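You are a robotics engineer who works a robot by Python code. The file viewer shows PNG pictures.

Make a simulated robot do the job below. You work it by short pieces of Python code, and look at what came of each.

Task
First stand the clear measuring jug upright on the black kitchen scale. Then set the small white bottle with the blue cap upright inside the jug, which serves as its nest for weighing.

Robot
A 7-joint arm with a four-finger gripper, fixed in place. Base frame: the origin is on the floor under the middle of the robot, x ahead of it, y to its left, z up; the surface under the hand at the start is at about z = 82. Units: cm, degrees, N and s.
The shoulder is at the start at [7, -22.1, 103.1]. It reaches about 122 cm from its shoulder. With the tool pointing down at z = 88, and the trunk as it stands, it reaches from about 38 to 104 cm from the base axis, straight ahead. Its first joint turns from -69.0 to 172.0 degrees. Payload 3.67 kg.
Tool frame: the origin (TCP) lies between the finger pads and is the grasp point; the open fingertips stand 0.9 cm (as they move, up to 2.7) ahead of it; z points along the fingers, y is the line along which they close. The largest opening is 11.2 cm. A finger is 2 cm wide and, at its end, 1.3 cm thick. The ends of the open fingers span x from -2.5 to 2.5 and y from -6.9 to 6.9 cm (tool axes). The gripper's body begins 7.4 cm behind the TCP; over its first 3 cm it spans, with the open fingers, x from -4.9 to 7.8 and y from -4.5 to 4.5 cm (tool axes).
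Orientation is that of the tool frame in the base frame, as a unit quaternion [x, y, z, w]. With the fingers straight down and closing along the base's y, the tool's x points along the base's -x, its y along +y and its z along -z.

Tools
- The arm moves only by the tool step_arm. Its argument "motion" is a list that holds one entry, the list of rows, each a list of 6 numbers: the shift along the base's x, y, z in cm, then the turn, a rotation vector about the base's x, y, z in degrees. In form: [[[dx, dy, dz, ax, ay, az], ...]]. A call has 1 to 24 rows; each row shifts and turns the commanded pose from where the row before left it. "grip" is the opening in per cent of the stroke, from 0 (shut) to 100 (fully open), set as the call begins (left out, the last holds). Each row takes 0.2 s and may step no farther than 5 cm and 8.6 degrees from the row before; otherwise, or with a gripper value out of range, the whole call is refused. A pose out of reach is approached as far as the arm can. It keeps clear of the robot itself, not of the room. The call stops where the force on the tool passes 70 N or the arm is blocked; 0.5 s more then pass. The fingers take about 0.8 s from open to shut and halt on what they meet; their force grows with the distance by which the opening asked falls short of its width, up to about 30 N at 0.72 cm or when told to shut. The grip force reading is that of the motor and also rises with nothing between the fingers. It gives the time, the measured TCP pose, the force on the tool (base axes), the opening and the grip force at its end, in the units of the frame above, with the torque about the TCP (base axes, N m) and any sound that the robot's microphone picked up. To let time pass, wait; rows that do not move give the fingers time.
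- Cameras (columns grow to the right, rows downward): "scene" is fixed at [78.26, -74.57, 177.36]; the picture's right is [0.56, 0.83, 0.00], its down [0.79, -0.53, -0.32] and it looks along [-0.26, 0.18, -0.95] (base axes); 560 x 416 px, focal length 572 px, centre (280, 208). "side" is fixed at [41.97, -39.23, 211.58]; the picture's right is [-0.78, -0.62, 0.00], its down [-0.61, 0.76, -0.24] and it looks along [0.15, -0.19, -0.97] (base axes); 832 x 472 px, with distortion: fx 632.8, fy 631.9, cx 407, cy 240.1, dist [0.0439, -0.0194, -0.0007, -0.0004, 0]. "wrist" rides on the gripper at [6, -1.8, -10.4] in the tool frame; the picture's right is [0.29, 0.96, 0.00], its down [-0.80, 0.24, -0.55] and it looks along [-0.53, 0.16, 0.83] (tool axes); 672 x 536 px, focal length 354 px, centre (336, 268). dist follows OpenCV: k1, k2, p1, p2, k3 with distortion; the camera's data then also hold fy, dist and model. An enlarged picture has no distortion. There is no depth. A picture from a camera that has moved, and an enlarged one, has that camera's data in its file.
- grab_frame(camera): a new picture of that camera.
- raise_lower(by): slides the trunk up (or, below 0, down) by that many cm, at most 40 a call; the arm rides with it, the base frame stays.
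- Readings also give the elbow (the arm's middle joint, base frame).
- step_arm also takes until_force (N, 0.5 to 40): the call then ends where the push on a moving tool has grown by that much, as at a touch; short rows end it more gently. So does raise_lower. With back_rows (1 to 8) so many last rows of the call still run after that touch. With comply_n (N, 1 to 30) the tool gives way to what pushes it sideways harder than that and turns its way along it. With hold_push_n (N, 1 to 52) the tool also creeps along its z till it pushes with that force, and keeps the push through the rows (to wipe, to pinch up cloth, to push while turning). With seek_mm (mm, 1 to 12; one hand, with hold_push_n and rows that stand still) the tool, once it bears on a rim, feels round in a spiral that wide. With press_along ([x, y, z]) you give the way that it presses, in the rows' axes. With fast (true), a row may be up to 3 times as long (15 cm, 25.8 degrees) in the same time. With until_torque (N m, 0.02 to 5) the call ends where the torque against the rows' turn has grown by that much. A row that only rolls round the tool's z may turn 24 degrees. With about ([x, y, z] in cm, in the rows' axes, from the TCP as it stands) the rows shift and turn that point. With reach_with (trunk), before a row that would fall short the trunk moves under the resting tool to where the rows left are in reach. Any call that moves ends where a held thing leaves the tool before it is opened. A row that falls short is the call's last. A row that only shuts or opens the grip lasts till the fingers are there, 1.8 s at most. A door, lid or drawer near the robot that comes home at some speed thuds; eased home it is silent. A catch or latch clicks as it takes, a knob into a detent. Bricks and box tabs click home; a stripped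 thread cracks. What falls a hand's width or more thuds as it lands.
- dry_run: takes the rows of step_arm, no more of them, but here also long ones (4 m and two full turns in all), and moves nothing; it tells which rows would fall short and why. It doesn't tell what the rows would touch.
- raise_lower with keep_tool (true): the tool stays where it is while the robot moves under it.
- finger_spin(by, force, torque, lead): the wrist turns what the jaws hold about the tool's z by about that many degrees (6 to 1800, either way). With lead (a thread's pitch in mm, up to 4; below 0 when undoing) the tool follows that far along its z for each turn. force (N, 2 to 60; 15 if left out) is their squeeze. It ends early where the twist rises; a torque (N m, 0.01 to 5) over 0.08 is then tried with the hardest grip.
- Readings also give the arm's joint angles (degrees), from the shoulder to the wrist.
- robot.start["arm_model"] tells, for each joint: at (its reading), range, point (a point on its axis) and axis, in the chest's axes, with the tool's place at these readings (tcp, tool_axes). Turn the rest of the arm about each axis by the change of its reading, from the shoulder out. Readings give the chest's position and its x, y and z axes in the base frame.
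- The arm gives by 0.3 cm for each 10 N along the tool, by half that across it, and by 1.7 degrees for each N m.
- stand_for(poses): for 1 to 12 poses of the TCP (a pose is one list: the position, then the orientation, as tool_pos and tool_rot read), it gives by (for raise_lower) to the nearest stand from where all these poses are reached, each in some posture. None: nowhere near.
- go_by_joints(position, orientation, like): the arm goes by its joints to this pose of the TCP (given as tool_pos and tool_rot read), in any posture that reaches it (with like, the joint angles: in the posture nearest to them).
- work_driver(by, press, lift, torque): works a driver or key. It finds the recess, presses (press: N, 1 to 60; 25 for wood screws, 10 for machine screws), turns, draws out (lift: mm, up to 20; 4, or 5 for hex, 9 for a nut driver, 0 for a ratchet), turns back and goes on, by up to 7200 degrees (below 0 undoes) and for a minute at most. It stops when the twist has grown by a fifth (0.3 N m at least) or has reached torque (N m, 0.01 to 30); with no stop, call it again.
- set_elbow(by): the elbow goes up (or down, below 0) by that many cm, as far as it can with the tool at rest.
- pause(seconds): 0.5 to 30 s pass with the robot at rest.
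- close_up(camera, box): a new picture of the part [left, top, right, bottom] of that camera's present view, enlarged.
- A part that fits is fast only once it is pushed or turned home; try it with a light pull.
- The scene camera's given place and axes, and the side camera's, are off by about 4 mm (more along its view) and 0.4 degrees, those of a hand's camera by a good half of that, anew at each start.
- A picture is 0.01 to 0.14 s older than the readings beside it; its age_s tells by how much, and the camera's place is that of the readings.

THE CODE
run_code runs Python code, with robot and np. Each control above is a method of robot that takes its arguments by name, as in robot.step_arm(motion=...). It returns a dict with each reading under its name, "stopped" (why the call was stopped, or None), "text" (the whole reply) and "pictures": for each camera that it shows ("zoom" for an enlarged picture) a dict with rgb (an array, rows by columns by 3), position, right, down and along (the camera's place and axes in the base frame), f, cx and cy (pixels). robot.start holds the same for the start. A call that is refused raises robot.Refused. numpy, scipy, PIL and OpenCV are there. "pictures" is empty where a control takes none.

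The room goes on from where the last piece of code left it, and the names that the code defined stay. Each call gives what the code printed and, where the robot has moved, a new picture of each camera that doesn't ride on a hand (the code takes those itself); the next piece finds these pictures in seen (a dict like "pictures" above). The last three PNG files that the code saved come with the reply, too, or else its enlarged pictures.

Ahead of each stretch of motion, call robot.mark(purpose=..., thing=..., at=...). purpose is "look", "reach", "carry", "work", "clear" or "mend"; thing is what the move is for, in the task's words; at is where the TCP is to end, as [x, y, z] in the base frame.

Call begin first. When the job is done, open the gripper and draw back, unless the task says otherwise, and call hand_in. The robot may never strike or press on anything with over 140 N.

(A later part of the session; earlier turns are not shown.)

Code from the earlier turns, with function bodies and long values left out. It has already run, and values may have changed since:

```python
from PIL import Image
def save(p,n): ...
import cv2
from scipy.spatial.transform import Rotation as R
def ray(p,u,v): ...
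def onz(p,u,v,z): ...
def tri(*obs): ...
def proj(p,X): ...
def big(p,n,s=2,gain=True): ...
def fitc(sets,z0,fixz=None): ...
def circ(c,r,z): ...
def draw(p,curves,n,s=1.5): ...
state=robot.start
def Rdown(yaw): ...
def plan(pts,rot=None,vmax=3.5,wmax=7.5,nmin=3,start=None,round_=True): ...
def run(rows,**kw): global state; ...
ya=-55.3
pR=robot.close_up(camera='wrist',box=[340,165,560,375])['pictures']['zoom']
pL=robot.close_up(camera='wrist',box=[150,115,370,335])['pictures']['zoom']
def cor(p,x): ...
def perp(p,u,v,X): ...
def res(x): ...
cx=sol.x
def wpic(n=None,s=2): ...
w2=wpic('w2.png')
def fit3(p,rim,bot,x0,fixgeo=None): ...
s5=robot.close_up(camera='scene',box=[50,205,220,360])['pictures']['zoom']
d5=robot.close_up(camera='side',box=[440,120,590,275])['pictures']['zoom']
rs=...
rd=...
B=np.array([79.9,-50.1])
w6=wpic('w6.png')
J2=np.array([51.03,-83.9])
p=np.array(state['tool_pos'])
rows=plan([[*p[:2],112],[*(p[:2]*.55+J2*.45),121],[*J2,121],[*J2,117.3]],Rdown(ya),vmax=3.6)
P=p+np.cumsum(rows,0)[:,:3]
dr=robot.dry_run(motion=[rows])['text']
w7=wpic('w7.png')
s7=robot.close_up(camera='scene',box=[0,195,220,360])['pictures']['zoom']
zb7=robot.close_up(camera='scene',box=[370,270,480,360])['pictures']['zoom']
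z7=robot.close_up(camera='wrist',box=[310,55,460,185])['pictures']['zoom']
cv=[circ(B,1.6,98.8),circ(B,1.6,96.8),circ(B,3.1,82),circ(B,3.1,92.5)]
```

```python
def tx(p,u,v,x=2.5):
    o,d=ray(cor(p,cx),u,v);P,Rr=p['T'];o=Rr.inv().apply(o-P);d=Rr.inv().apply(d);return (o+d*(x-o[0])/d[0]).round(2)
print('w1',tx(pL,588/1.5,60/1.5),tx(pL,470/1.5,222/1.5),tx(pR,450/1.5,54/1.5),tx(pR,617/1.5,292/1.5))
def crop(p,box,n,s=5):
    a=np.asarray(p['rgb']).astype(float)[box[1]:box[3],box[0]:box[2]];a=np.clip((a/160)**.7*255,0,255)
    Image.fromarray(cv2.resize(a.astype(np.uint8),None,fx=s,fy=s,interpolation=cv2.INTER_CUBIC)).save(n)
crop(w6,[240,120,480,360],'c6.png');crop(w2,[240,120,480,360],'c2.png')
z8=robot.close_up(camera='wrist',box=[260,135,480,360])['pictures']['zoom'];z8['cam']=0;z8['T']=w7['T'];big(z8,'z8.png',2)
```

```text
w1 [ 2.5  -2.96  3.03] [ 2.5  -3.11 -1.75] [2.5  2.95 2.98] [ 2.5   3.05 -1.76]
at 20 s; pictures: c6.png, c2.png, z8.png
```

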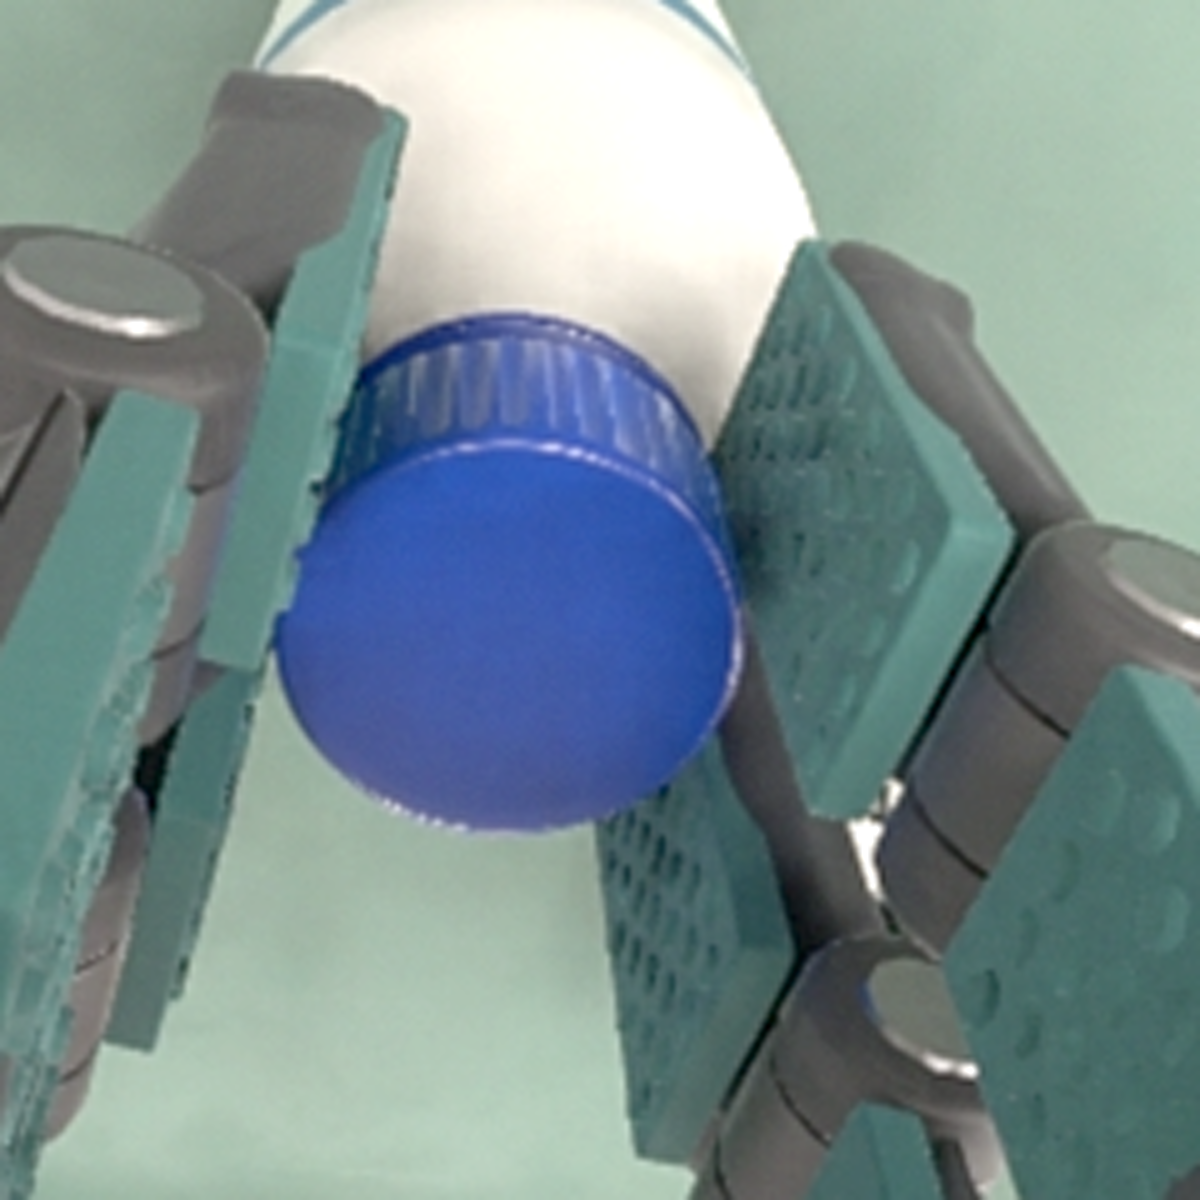

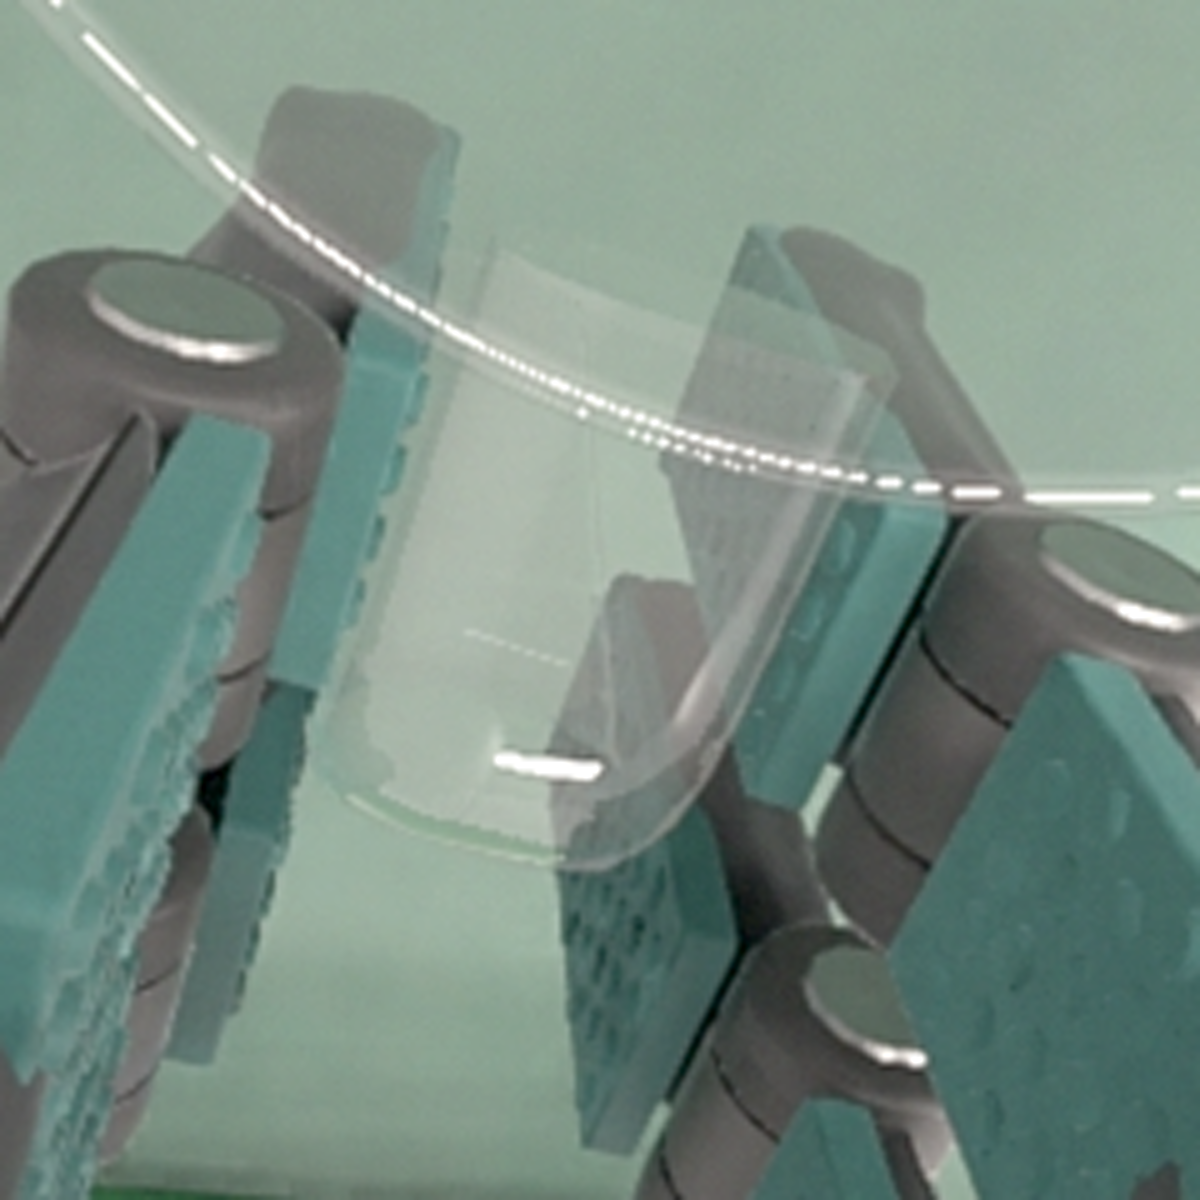

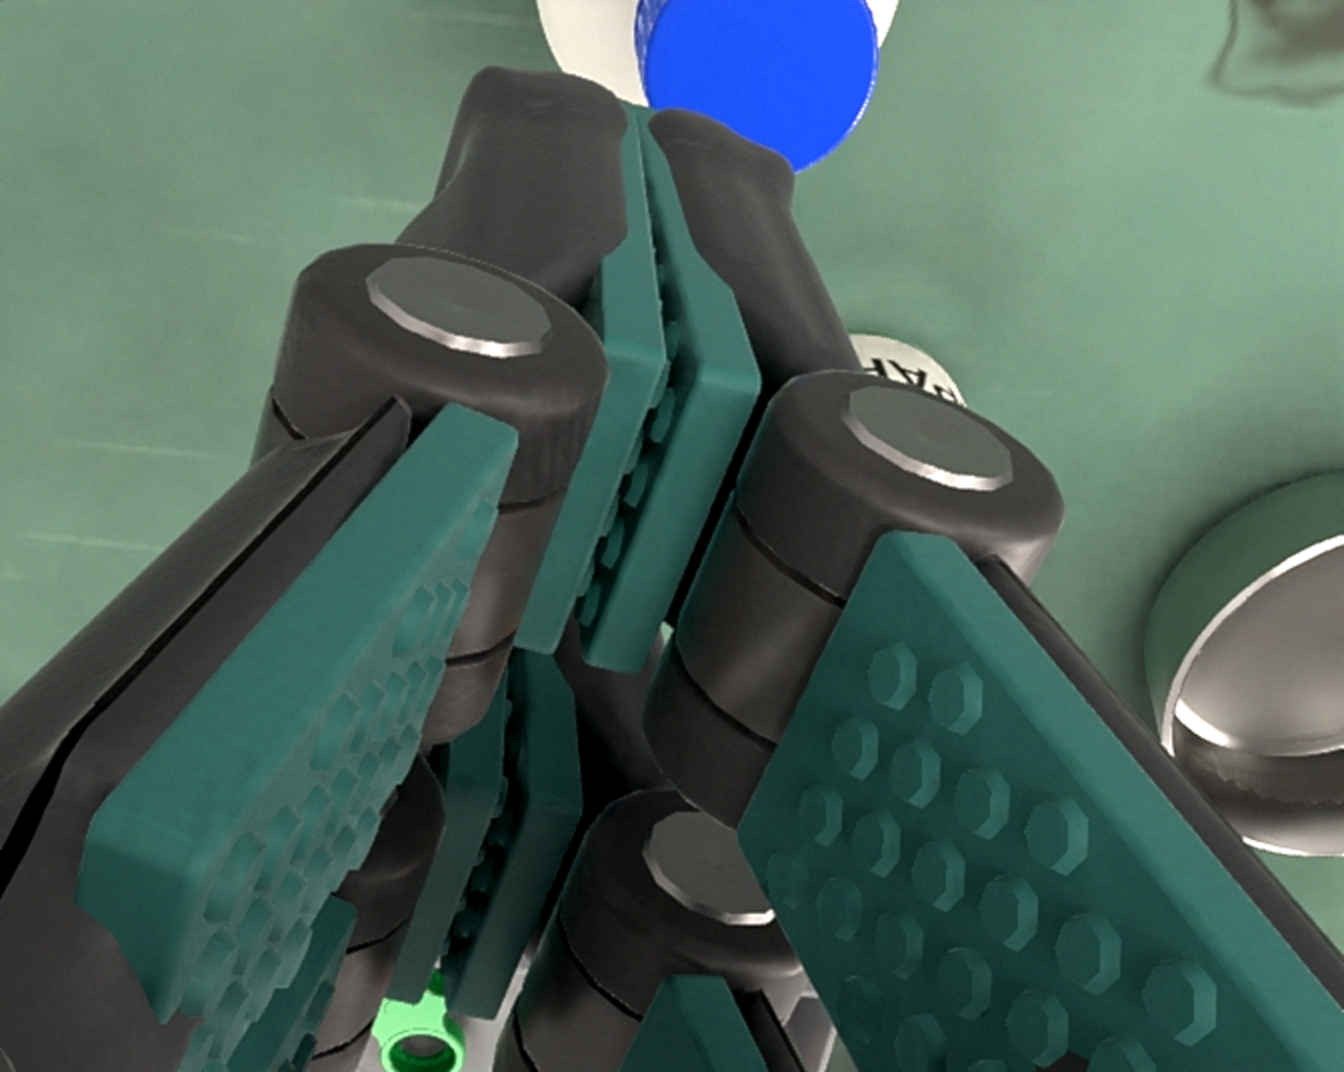

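```python
print([tx(w6,240+u/5,120+v/5) for u,v in [(408,120),(345,352),(800,240),(952,535)]])
B=np.array([79.85,-50.15])
robot.mark(purpose='mend',thing='small white bottle with the blue cap',at=[79.85,-50.15,98.8])
run(plan([[*B,107],[*B,98.8]],Rdown(ya),vmax=2.6),grip=52)
w8=wpic()
if state['stopped'] is None and np.linalg.norm(state['wrist_force'])<3 and np.linalg.norm(np.array(state['tool_pos'])[:2]-B)<0.35:
    run([[0]*6],grip=0)
w9=wpic('w9.png')
def wz(box,n=None):
    z=robot.close_up(camera='wrist',box=box)['pictures']['zoom'];z['cam']=0;z['T']=(np.array(state['tool_pos']),R.from_quat(state['tool_rot']))
    if n: big(z,n,1.5)
    return z
z9=wz([220,70,480,300],'z9.png')
```

```text
[array([ 2.5 , -1.46,  2.41]), array([ 2.5 , -1.59, -1.87]), array([2.5 , 1.39, 2.45]), array([ 2.5 ,  1.52, -1.98])]
time: 22.4
tool_pos: [79.95, -50.09, 98.73]
tool_rot: [0.465, 0.885, 0.0, 0.001]
wrist_force: [-0.3, 0.1, 0.2]
wrist_torque: [-0.02, 0.03, 0.0]
gripper_width: 5.79
grip_force: 0.1
joint angles: [141.4, 5.8, -25.3, 82.6, 13.1, -60.4, 25.3]
elbow: [41.86, -29.0, 141.33]
joints allow a turn about the tool's z of: [170.0, -240.0]
trunk travel left (down, up): [-47.9, 36.1]
chest position: [-0.06, -0.08, 103.01]
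chest axes: [[1.0, 0.0, -0.0002], [0.0, 1.0, 0.0004], [0.0002, -0.0004, 1.0]]
time: 23.3
tool_pos: [79.97, -50.1, 98.77]
tool_rot: [0.465, 0.885, 0.0, 0.001]
wrist_force: [-0.2, -0.3, 5.1]
mean force: [-0.16, -0.62, 3.07]
wrist_torque: [0.03, -0.01, -0.04]
gripper_width: 3.2
grip_force: 29.7
joint angles: [141.5, 5.9, -25.3, 82.5, 13.1, -60.6, 25.3]
elbow: [41.86, -29.0, 141.33]
joints allow a turn about the tool's z of: [170.0, -240.0]
trunk travel left (down, up): [-47.9, 36.1]
chest position: [-0.1, -0.06, 103.01]
chest axes: [[1.0, -0.0001, 0.0002], [0.0001, 1.0, 0.0002], [-0.0002, -0.0002, 1.0]]
at 23 s; pictures: scene, side, w9.png, z9.png
```

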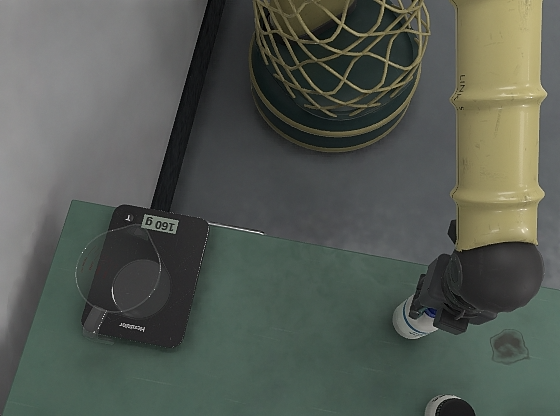

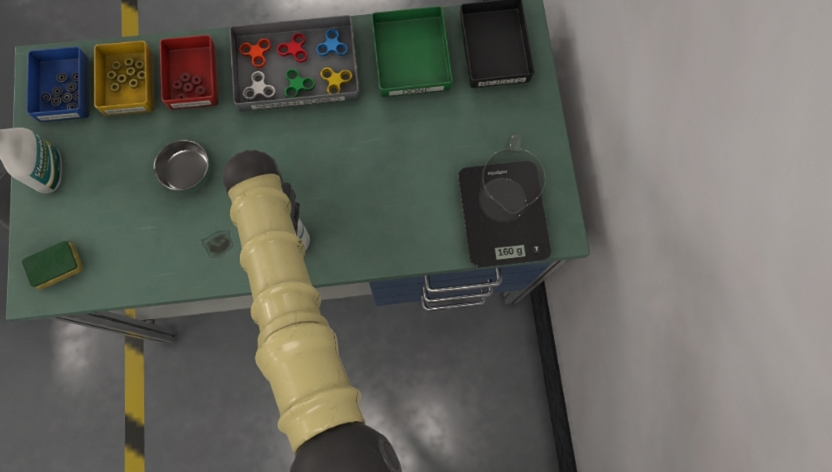

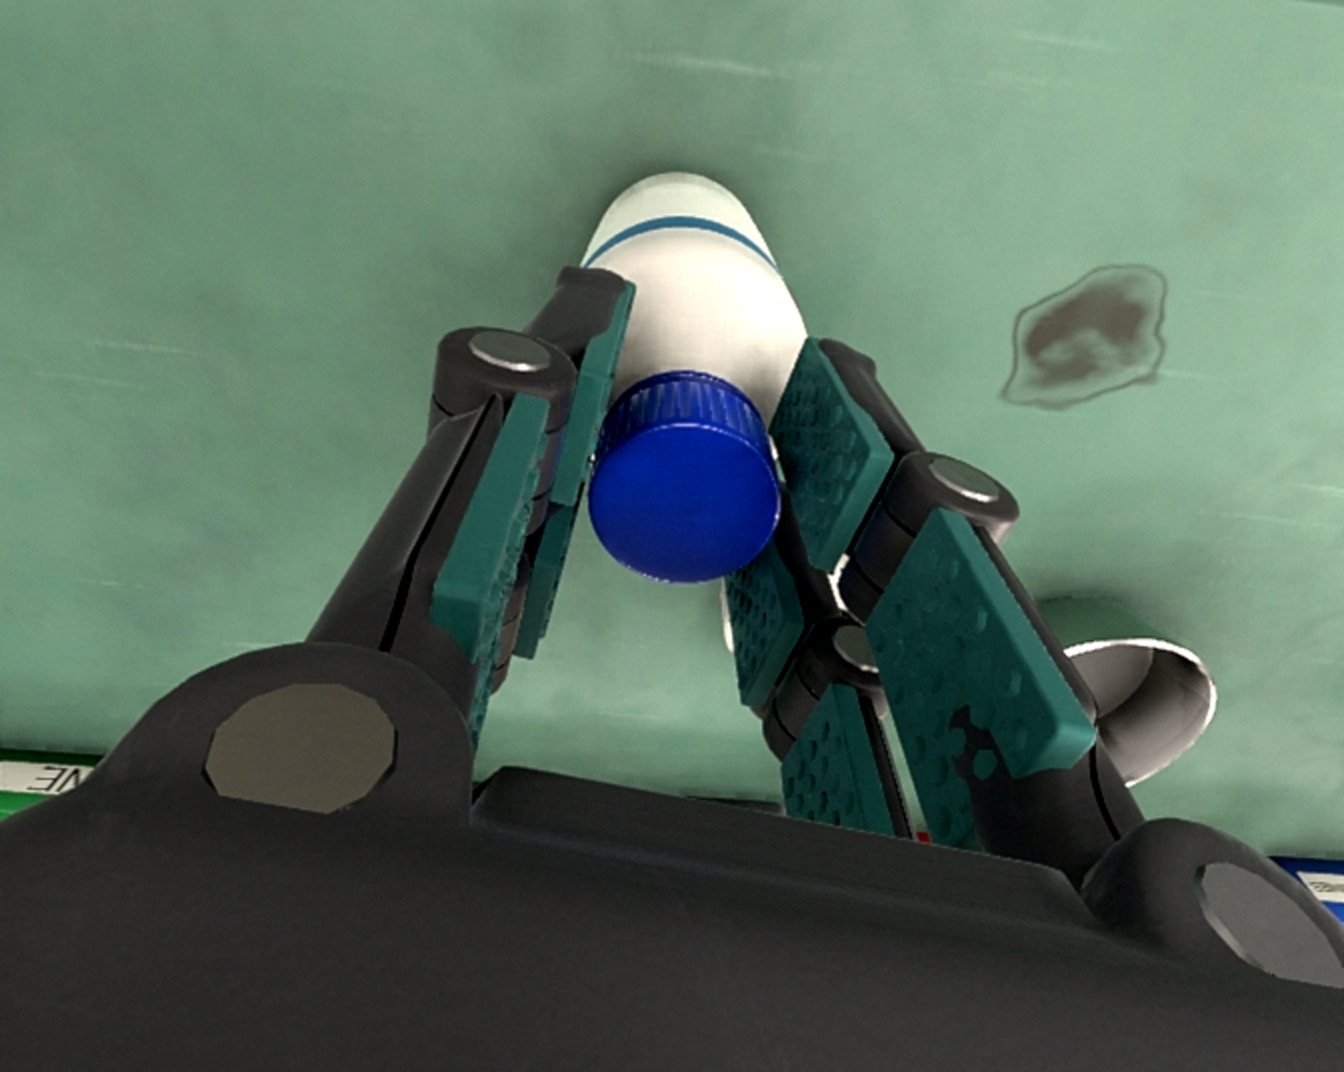

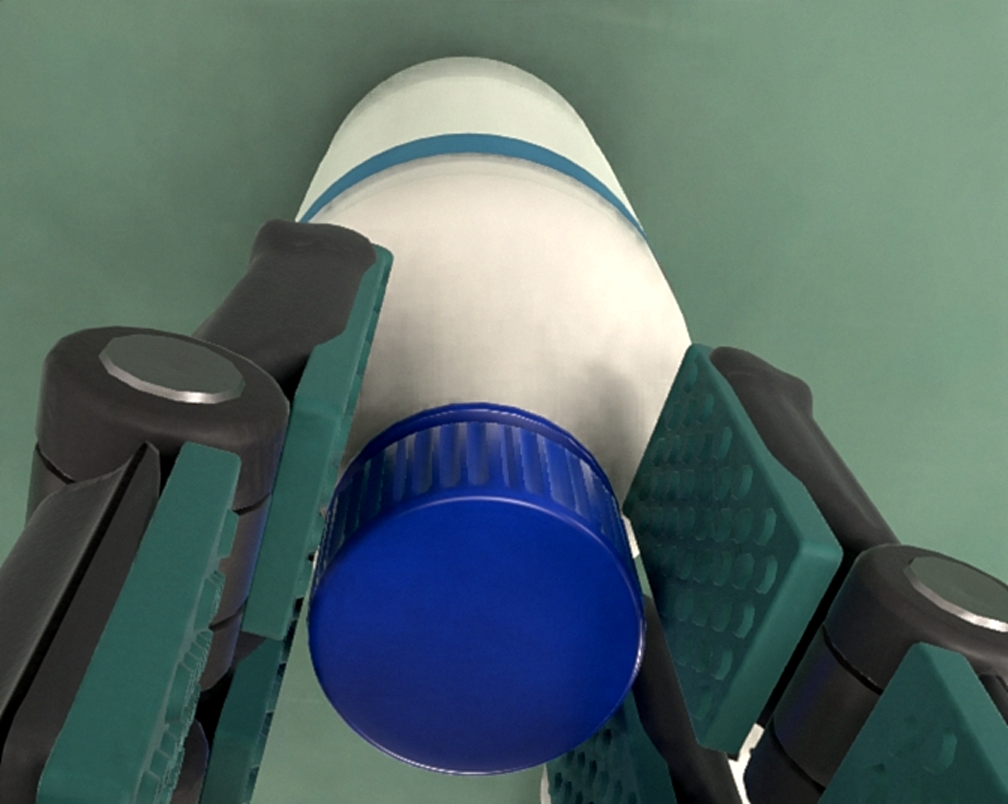

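```python
def brief(): print({k:state.get(k) for k in ('time','tool_pos','wrist_force','mean force','wrist_torque','gripper_width','grip_force','stopped')})
def runq(rows,**kw):
    global state
    state=robot.step_arm(motion=[rows],**kw);brief()
    for l in state['text'].splitlines():
        if 'sound' in l or 'hear' in l: print(l)
    return state
robot.mark(purpose='mend',thing='small white bottle with the blue cap',at=[79.95,-50.1,100.0])
runq([[0,0,.2,0,0,0]]*6+[[0]*6]*3)
z10=wz([220,70,480,300],'z10.png')
zb10=robot.close_up(camera='scene',box=[370,270,480,360])['pictures']['zoom'];zb10['cam']=1;draw(cor(zb10,cx),cv,'a.png')
```

```text
{'time': 25.2, 'tool_pos': [79.97, -50.05, 99.84], 'wrist_force': [-0.9, -0.1, -2.2], 'mean force': [-0.17, -0.05, -2.0], 'wrist_torque': [0.0, 0.01, -0.01], 'gripper_width': 2.98, 'grip_force': 30.1, 'stopped': None}
at 25 s; pictures: scene, side, z10.png, a.png
```

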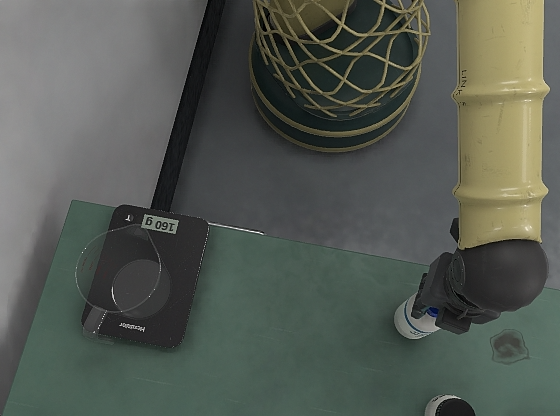

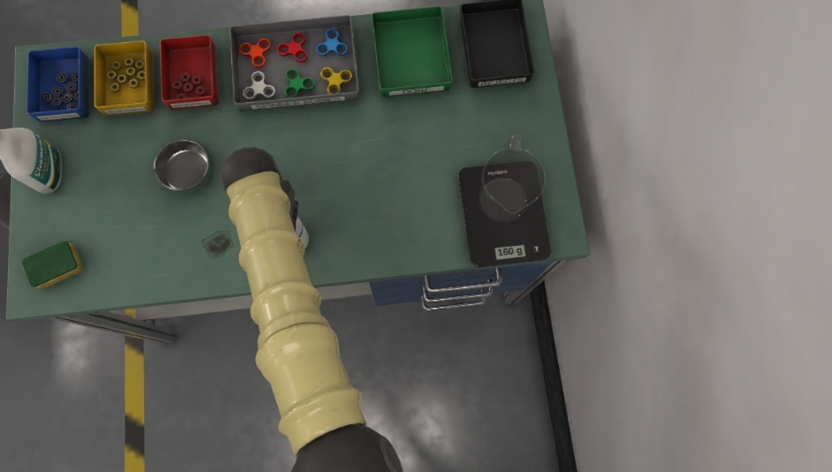

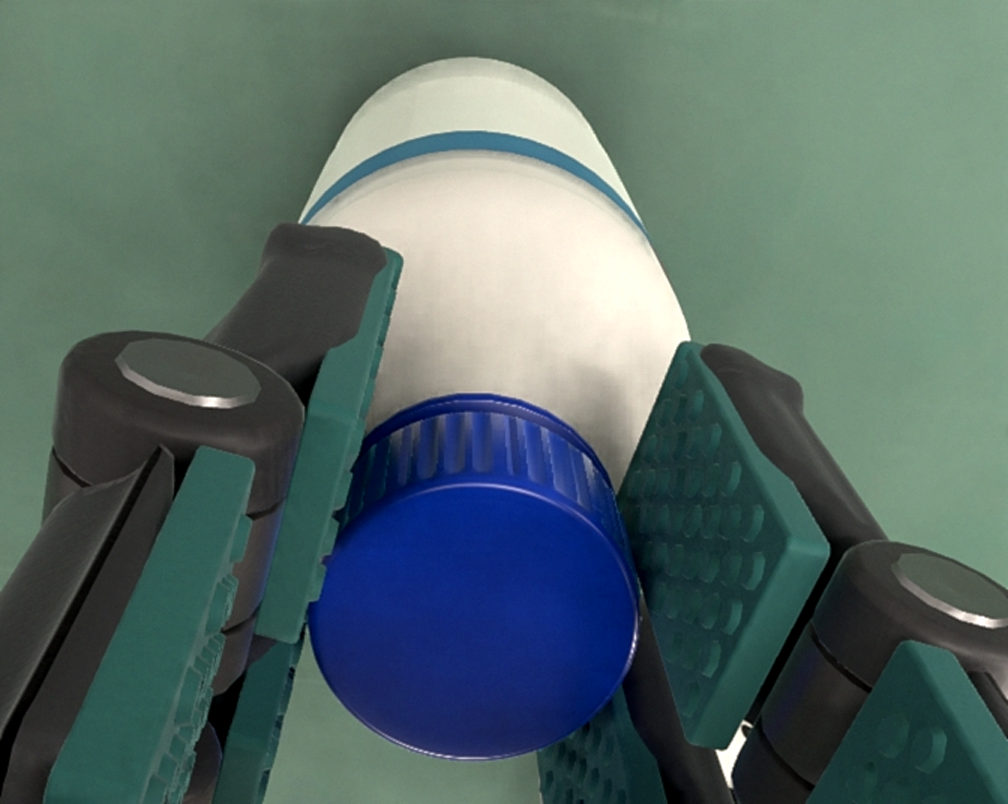

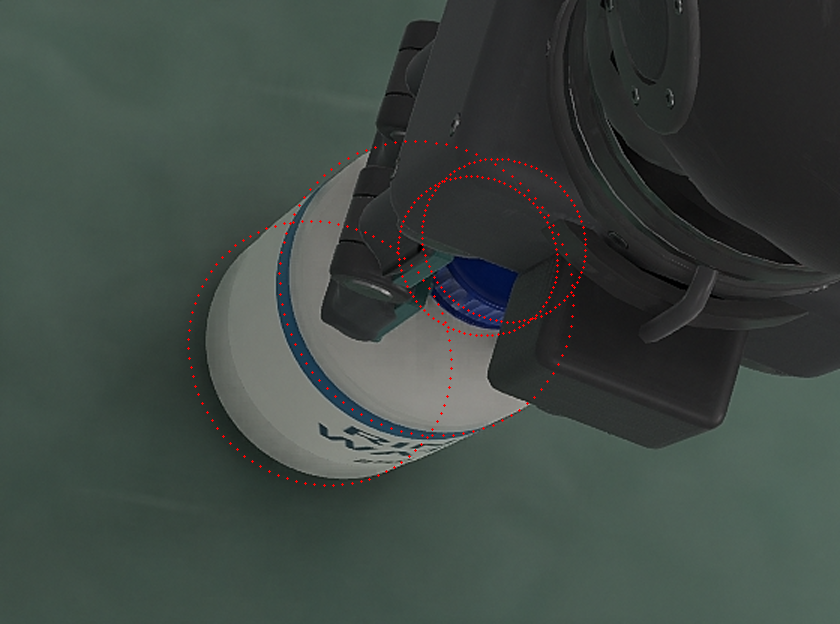

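```python
def capbox(z):
    a=np.asarray(z['rgb']).astype(float);m=(a[...,2]>1.7*a[...,1]+5)&(a[...,2]>1.7*a[...,0]+5)
    m=cv2.morphologyEx(m.astype(np.uint8),cv2.MORPH_OPEN,np.ones((3,3),np.uint8))
    v,u=np.nonzero(m);return len(u),u.mean().round(2),v.mean().round(2),v.min(),v.max()
print(capbox(z9),capbox(z10))
state=robot.pause(seconds=1.0);brief()
z11=wz([220,70,480,300],'z11.png');print(capbox(z11))
```

```text
(38857, np.float64(319.47), np.float64(400.48), np.int64(269), np.int64(509)) (37161, np.float64(318.32), np.float64(394.15), np.int64(263), np.int64(501))
{'time': 26.2, 'tool_pos': [79.97, -50.04, 99.84], 'wrist_force': [-0.5, 0.4, -2.9], 'mean force': [-0.28, -0.24, -2.47], 'wrist_torque': [-0.02, -0.03, 0.03], 'gripper_width': 2.98, 'grip_force': 29.4, 'stopped': None}
(37299, np.float64(318.29), np.float64(393.96), np.int64(263), np.int64(501))
at 26 s; pictures: scene, side, z11.png
```

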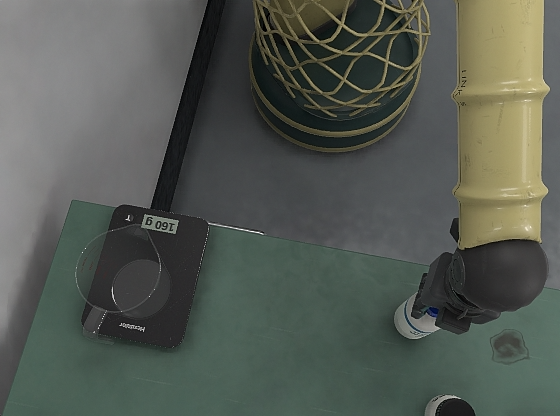

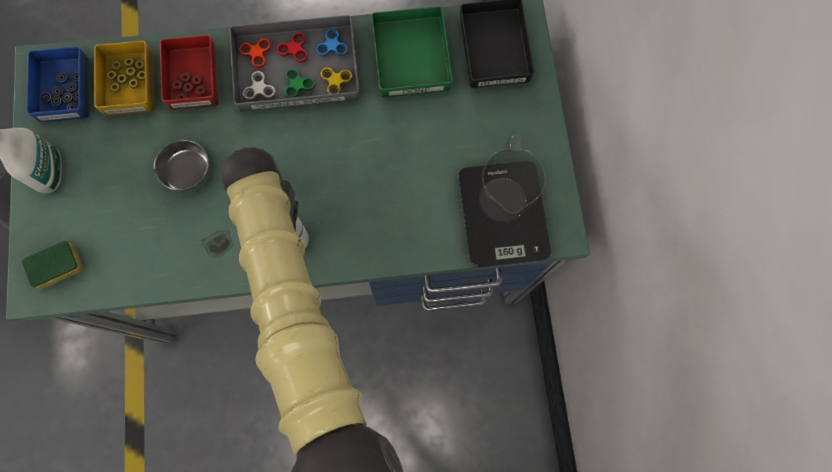

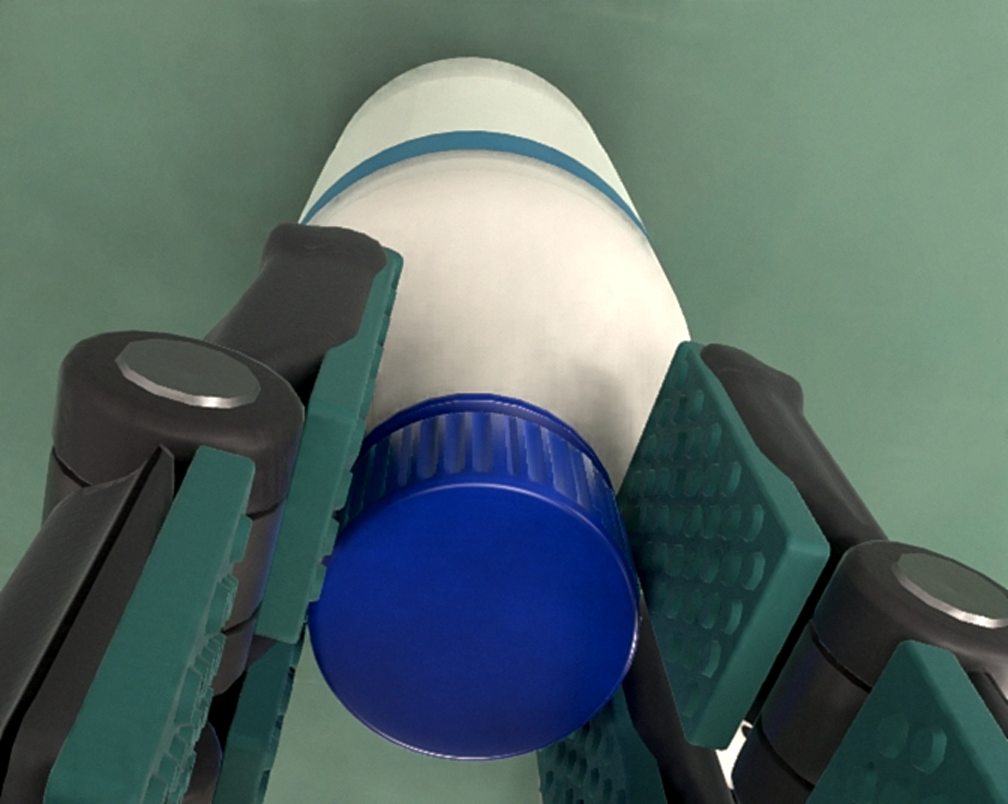

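```python
p=np.array(state['tool_pos']);dirv=(J2-p[:2])/np.linalg.norm(J2-p[:2])
robot.mark(purpose='carry',thing='small white bottle with the blue cap',at=[51.03,-83.9,101.2])
runq(plan([[*p[:2],102],[*(p[:2]+1.5*dirv),104]],None,vmax=1.0))
z12=wz([220,70,480,300],'z12.png');print(capbox(z12))
```

```text
{'time': 27.9, 'tool_pos': [79.02, -51.19, 104.13], 'wrist_force': [0.3, 0.0, -2.3], 'mean force': None, 'wrist_torque': [-0.04, -0.03, 0.0], 'gripper_width': 2.98, 'grip_force': 30.0, 'stopped': None}
(37625, np.float64(318.2), np.float64(393.88), np.int64(263), np.int64(502))
at 28 s; pictures: scene, side, z12.png
```

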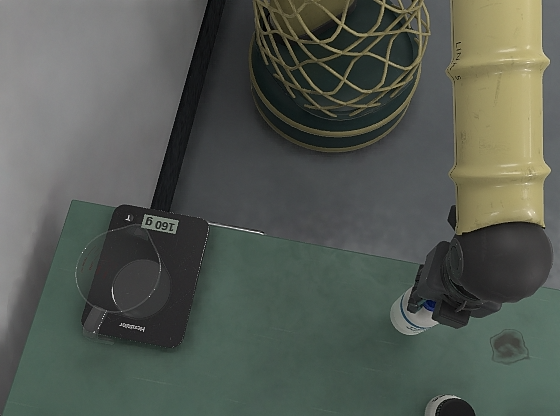

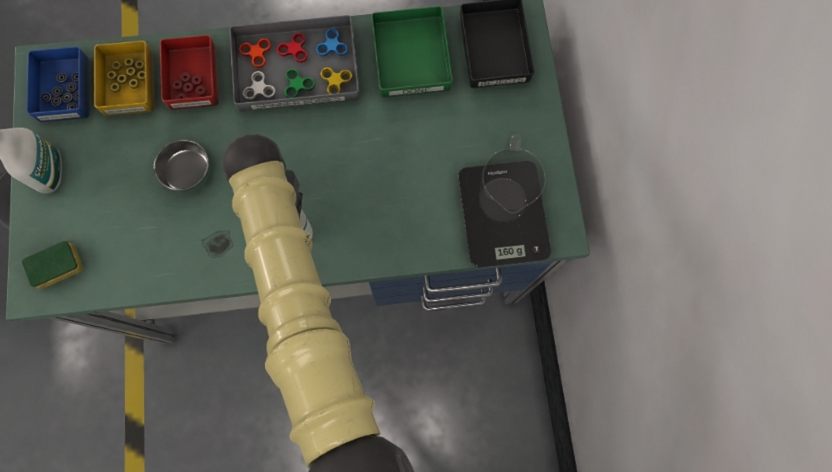

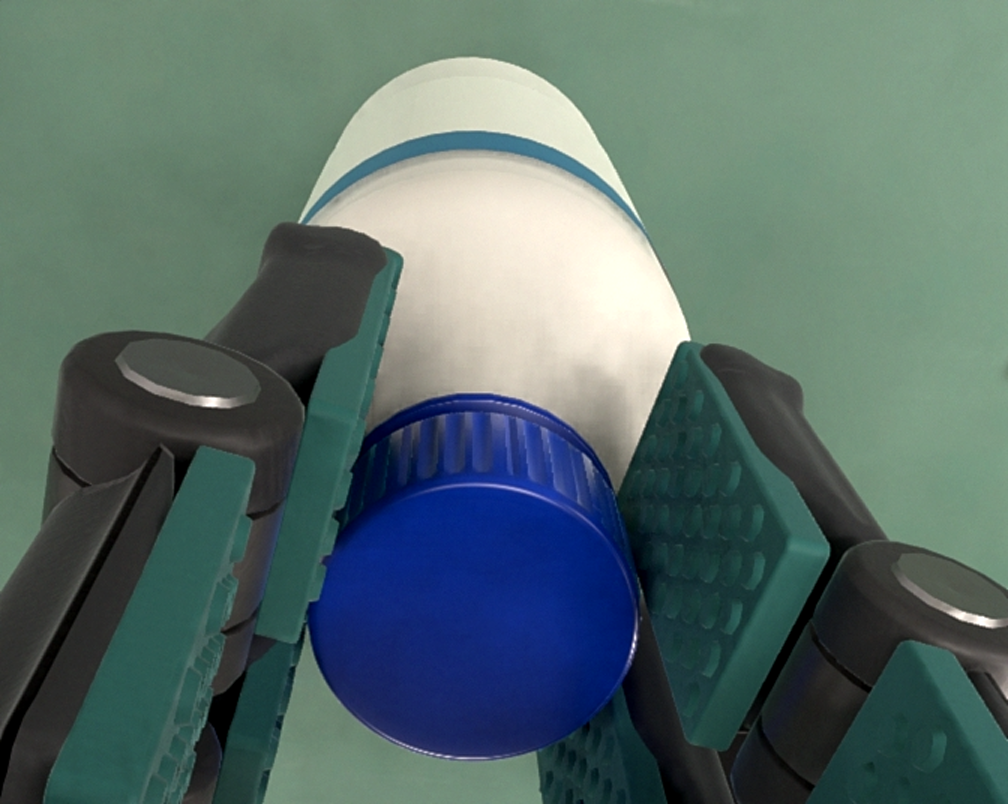

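```python
p=np.array(state['tool_pos'])
m=np.r_[J2-21*dirv,113.5]
runq(plan([m],None,vmax=1.8))
z13=wz([220,70,480,300]);c=capbox(z13);print(c)
if state['stopped'] is None and abs(c[2]-393.9)<1.5:
    rows=plan([[*(J2-13*dirv),119],[*(J2-3*dirv),119],[*J2,117.3]],None,vmax=1.9)
    P=np.array(state['tool_pos'])+np.cumsum(rows,0)[:,:3];print(np.c_[P[:,2],np.linalg.norm(P[:,:2]-J2,axis=1)].round(1).tolist())
    run(rows)
z14=wz([220,70,480,300]);print(capbox(z14))
w14=wpic('w14.png')
s14=robot.close_up(camera='scene',box=[0,195,220,360])['pictures']['zoom'];s14['cam']=1; big(s14,'s14.png',2)
```

```text
{'time': 32.2, 'tool_pos': [64.64, -67.92, 113.43], 'wrist_force': [0.3, -0.1, -2.0], 'mean force': None, 'wrist_torque': [-0.01, -0.01, 0.02], 'gripper_width': 2.98, 'grip_force': 29.8, 'stopped': None}
(37872, np.float64(318.61), np.float64(393.81), np.int64(263), np.int64(503))
[[113.5, 20.8], [113.9, 20.4], [114.4, 19.6], [115.1, 18.6], [115.9, 17.5], [116.7, 16.1], [117.6, 14.6], [118.3, 12.9], [118.7, 11.0], [119.0, 9.2], [119.0, 7.3], [118.9, 5.6], [118.8, 4.0], [118.5, 2.6], [118.1, 1.5], [117.7, 0.7], [117.4, 0.2], [117.3, 0.0]]
time: 36.7
tool_pos: [51.08, -84.0, 117.26]
tool_rot: [0.465, 0.885, -0.002, 0.0]
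wrist_force: [-0.4, -0.3, -2.6]
wrist_torque: [0.0, 0.02, 0.01]
gripper_width: 2.98
grip_force: 30.6
joint angles: [158.1, 20.1, -56.1, 74.5, 7.6, -77.0, -4.4]
elbow: [26.73, -42.62, 146.65]
joints allow a turn about the tool's z of: [210.0, -180.0]
trunk travel left (down, up): [-47.9, 36.1]
chest position: [-0.08, -0.2, 103.03]
chest axes: [[1.0, 0.0, -0.0003], [0.0, 1.0, 0.0009], [0.0003, -0.0009, 1.0]]
(37743, np.float64(319.07), np.float64(393.64), np.int64(263), np.int64(502))
at 37 s; pictures: scene, side, w14.png, s14.png
```

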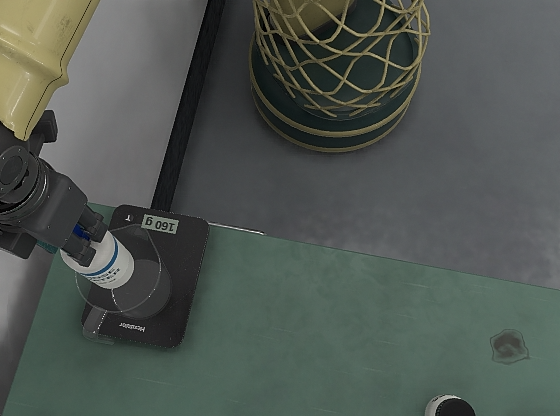

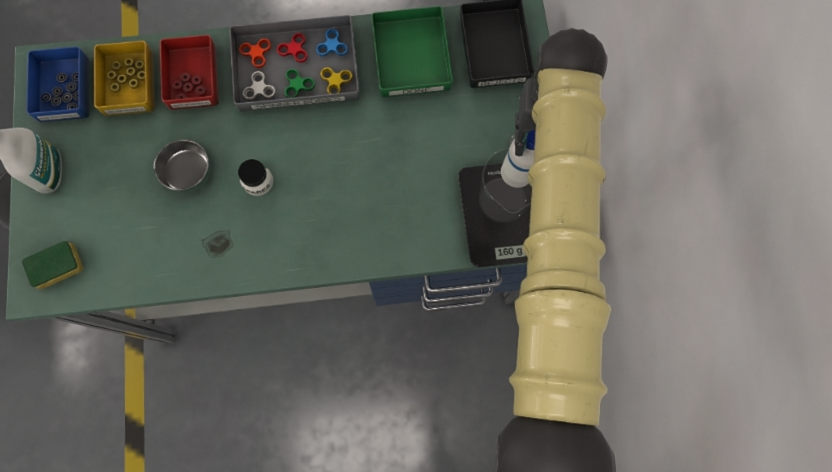

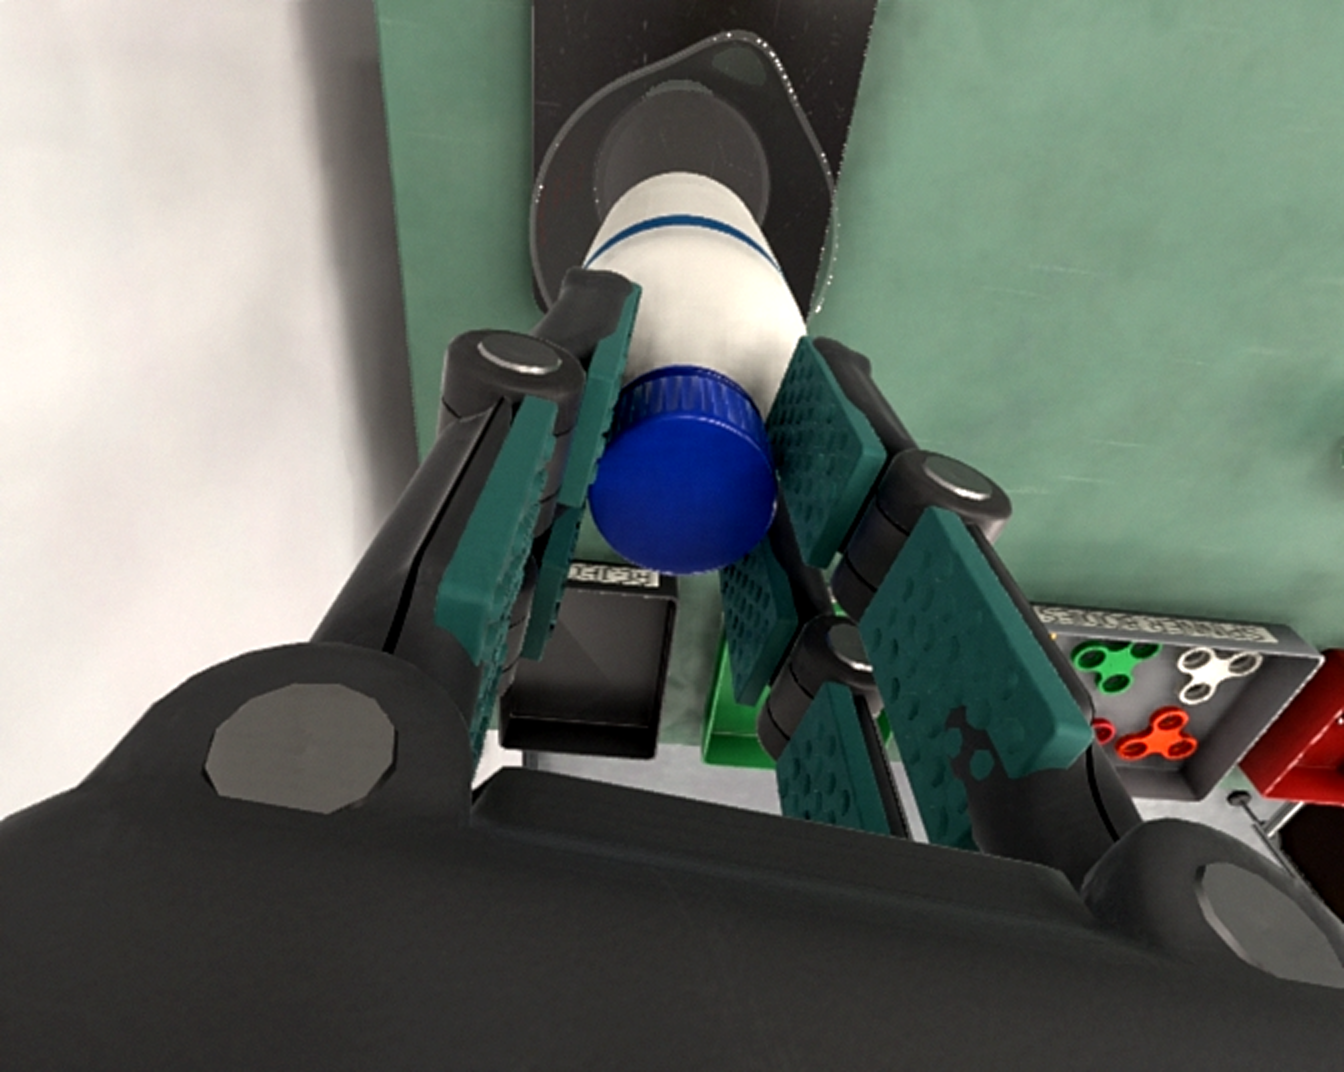

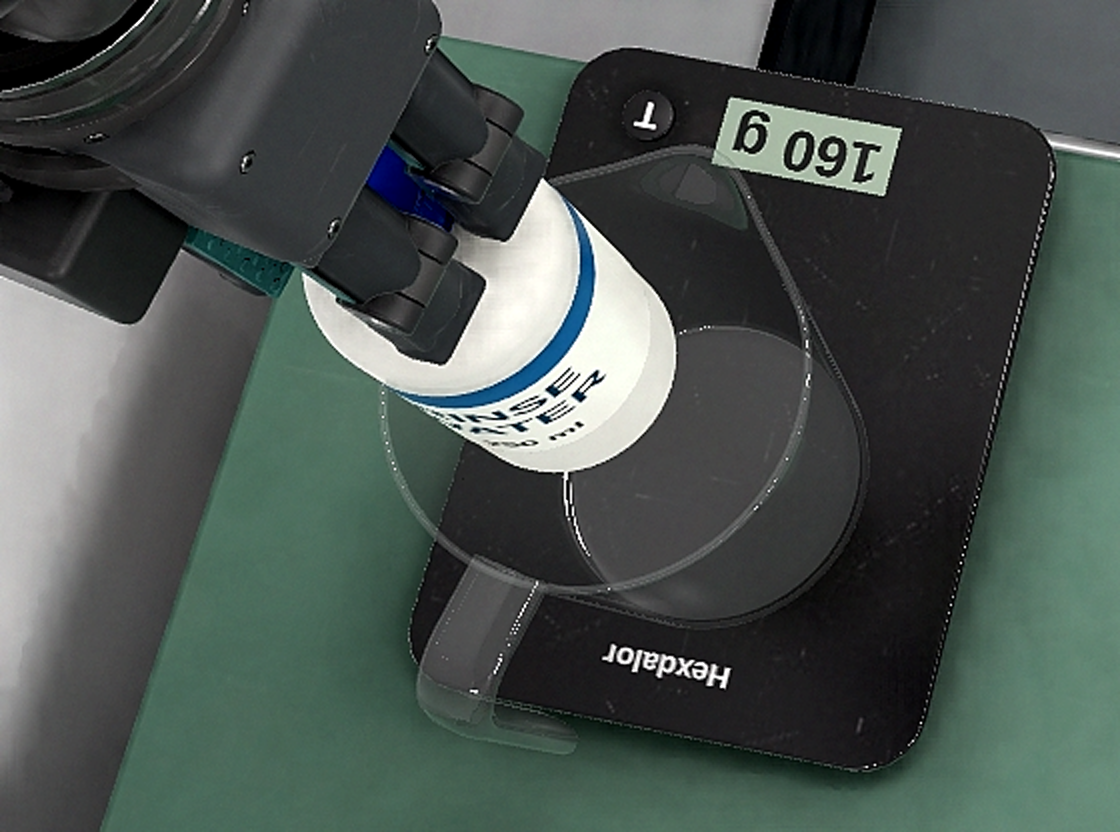

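```python
robot.mark(purpose='carry',thing='small white bottle with the blue cap',at=[51.03,-83.9,101.2])
runq(plan([[*J2,102.3]],None,vmax=1.8))
if state['stopped'] is None and state['wrist_force'][2]<-1:
    runq([[0,0,-.2,0,0,0]]*9,until_force=2.5)
s15=robot.close_up(camera='scene',box=[0,195,220,360])['pictures']['zoom'];s15['cam']=1; big(s15,'s15.png',2)
w15=wpic('w15.png')
```

```text
{'time': 39.6, 'tool_pos': [51.07, -83.89, 102.33], 'wrist_force': [-0.8, -0.1, -1.0], 'mean force': None, 'wrist_torque': [0.0, 0.0, -0.01], 'gripper_width': 2.98, 'grip_force': 29.6, 'stopped': None}
at 40 s; pictures: scene, side, s15.png, w15.png
```

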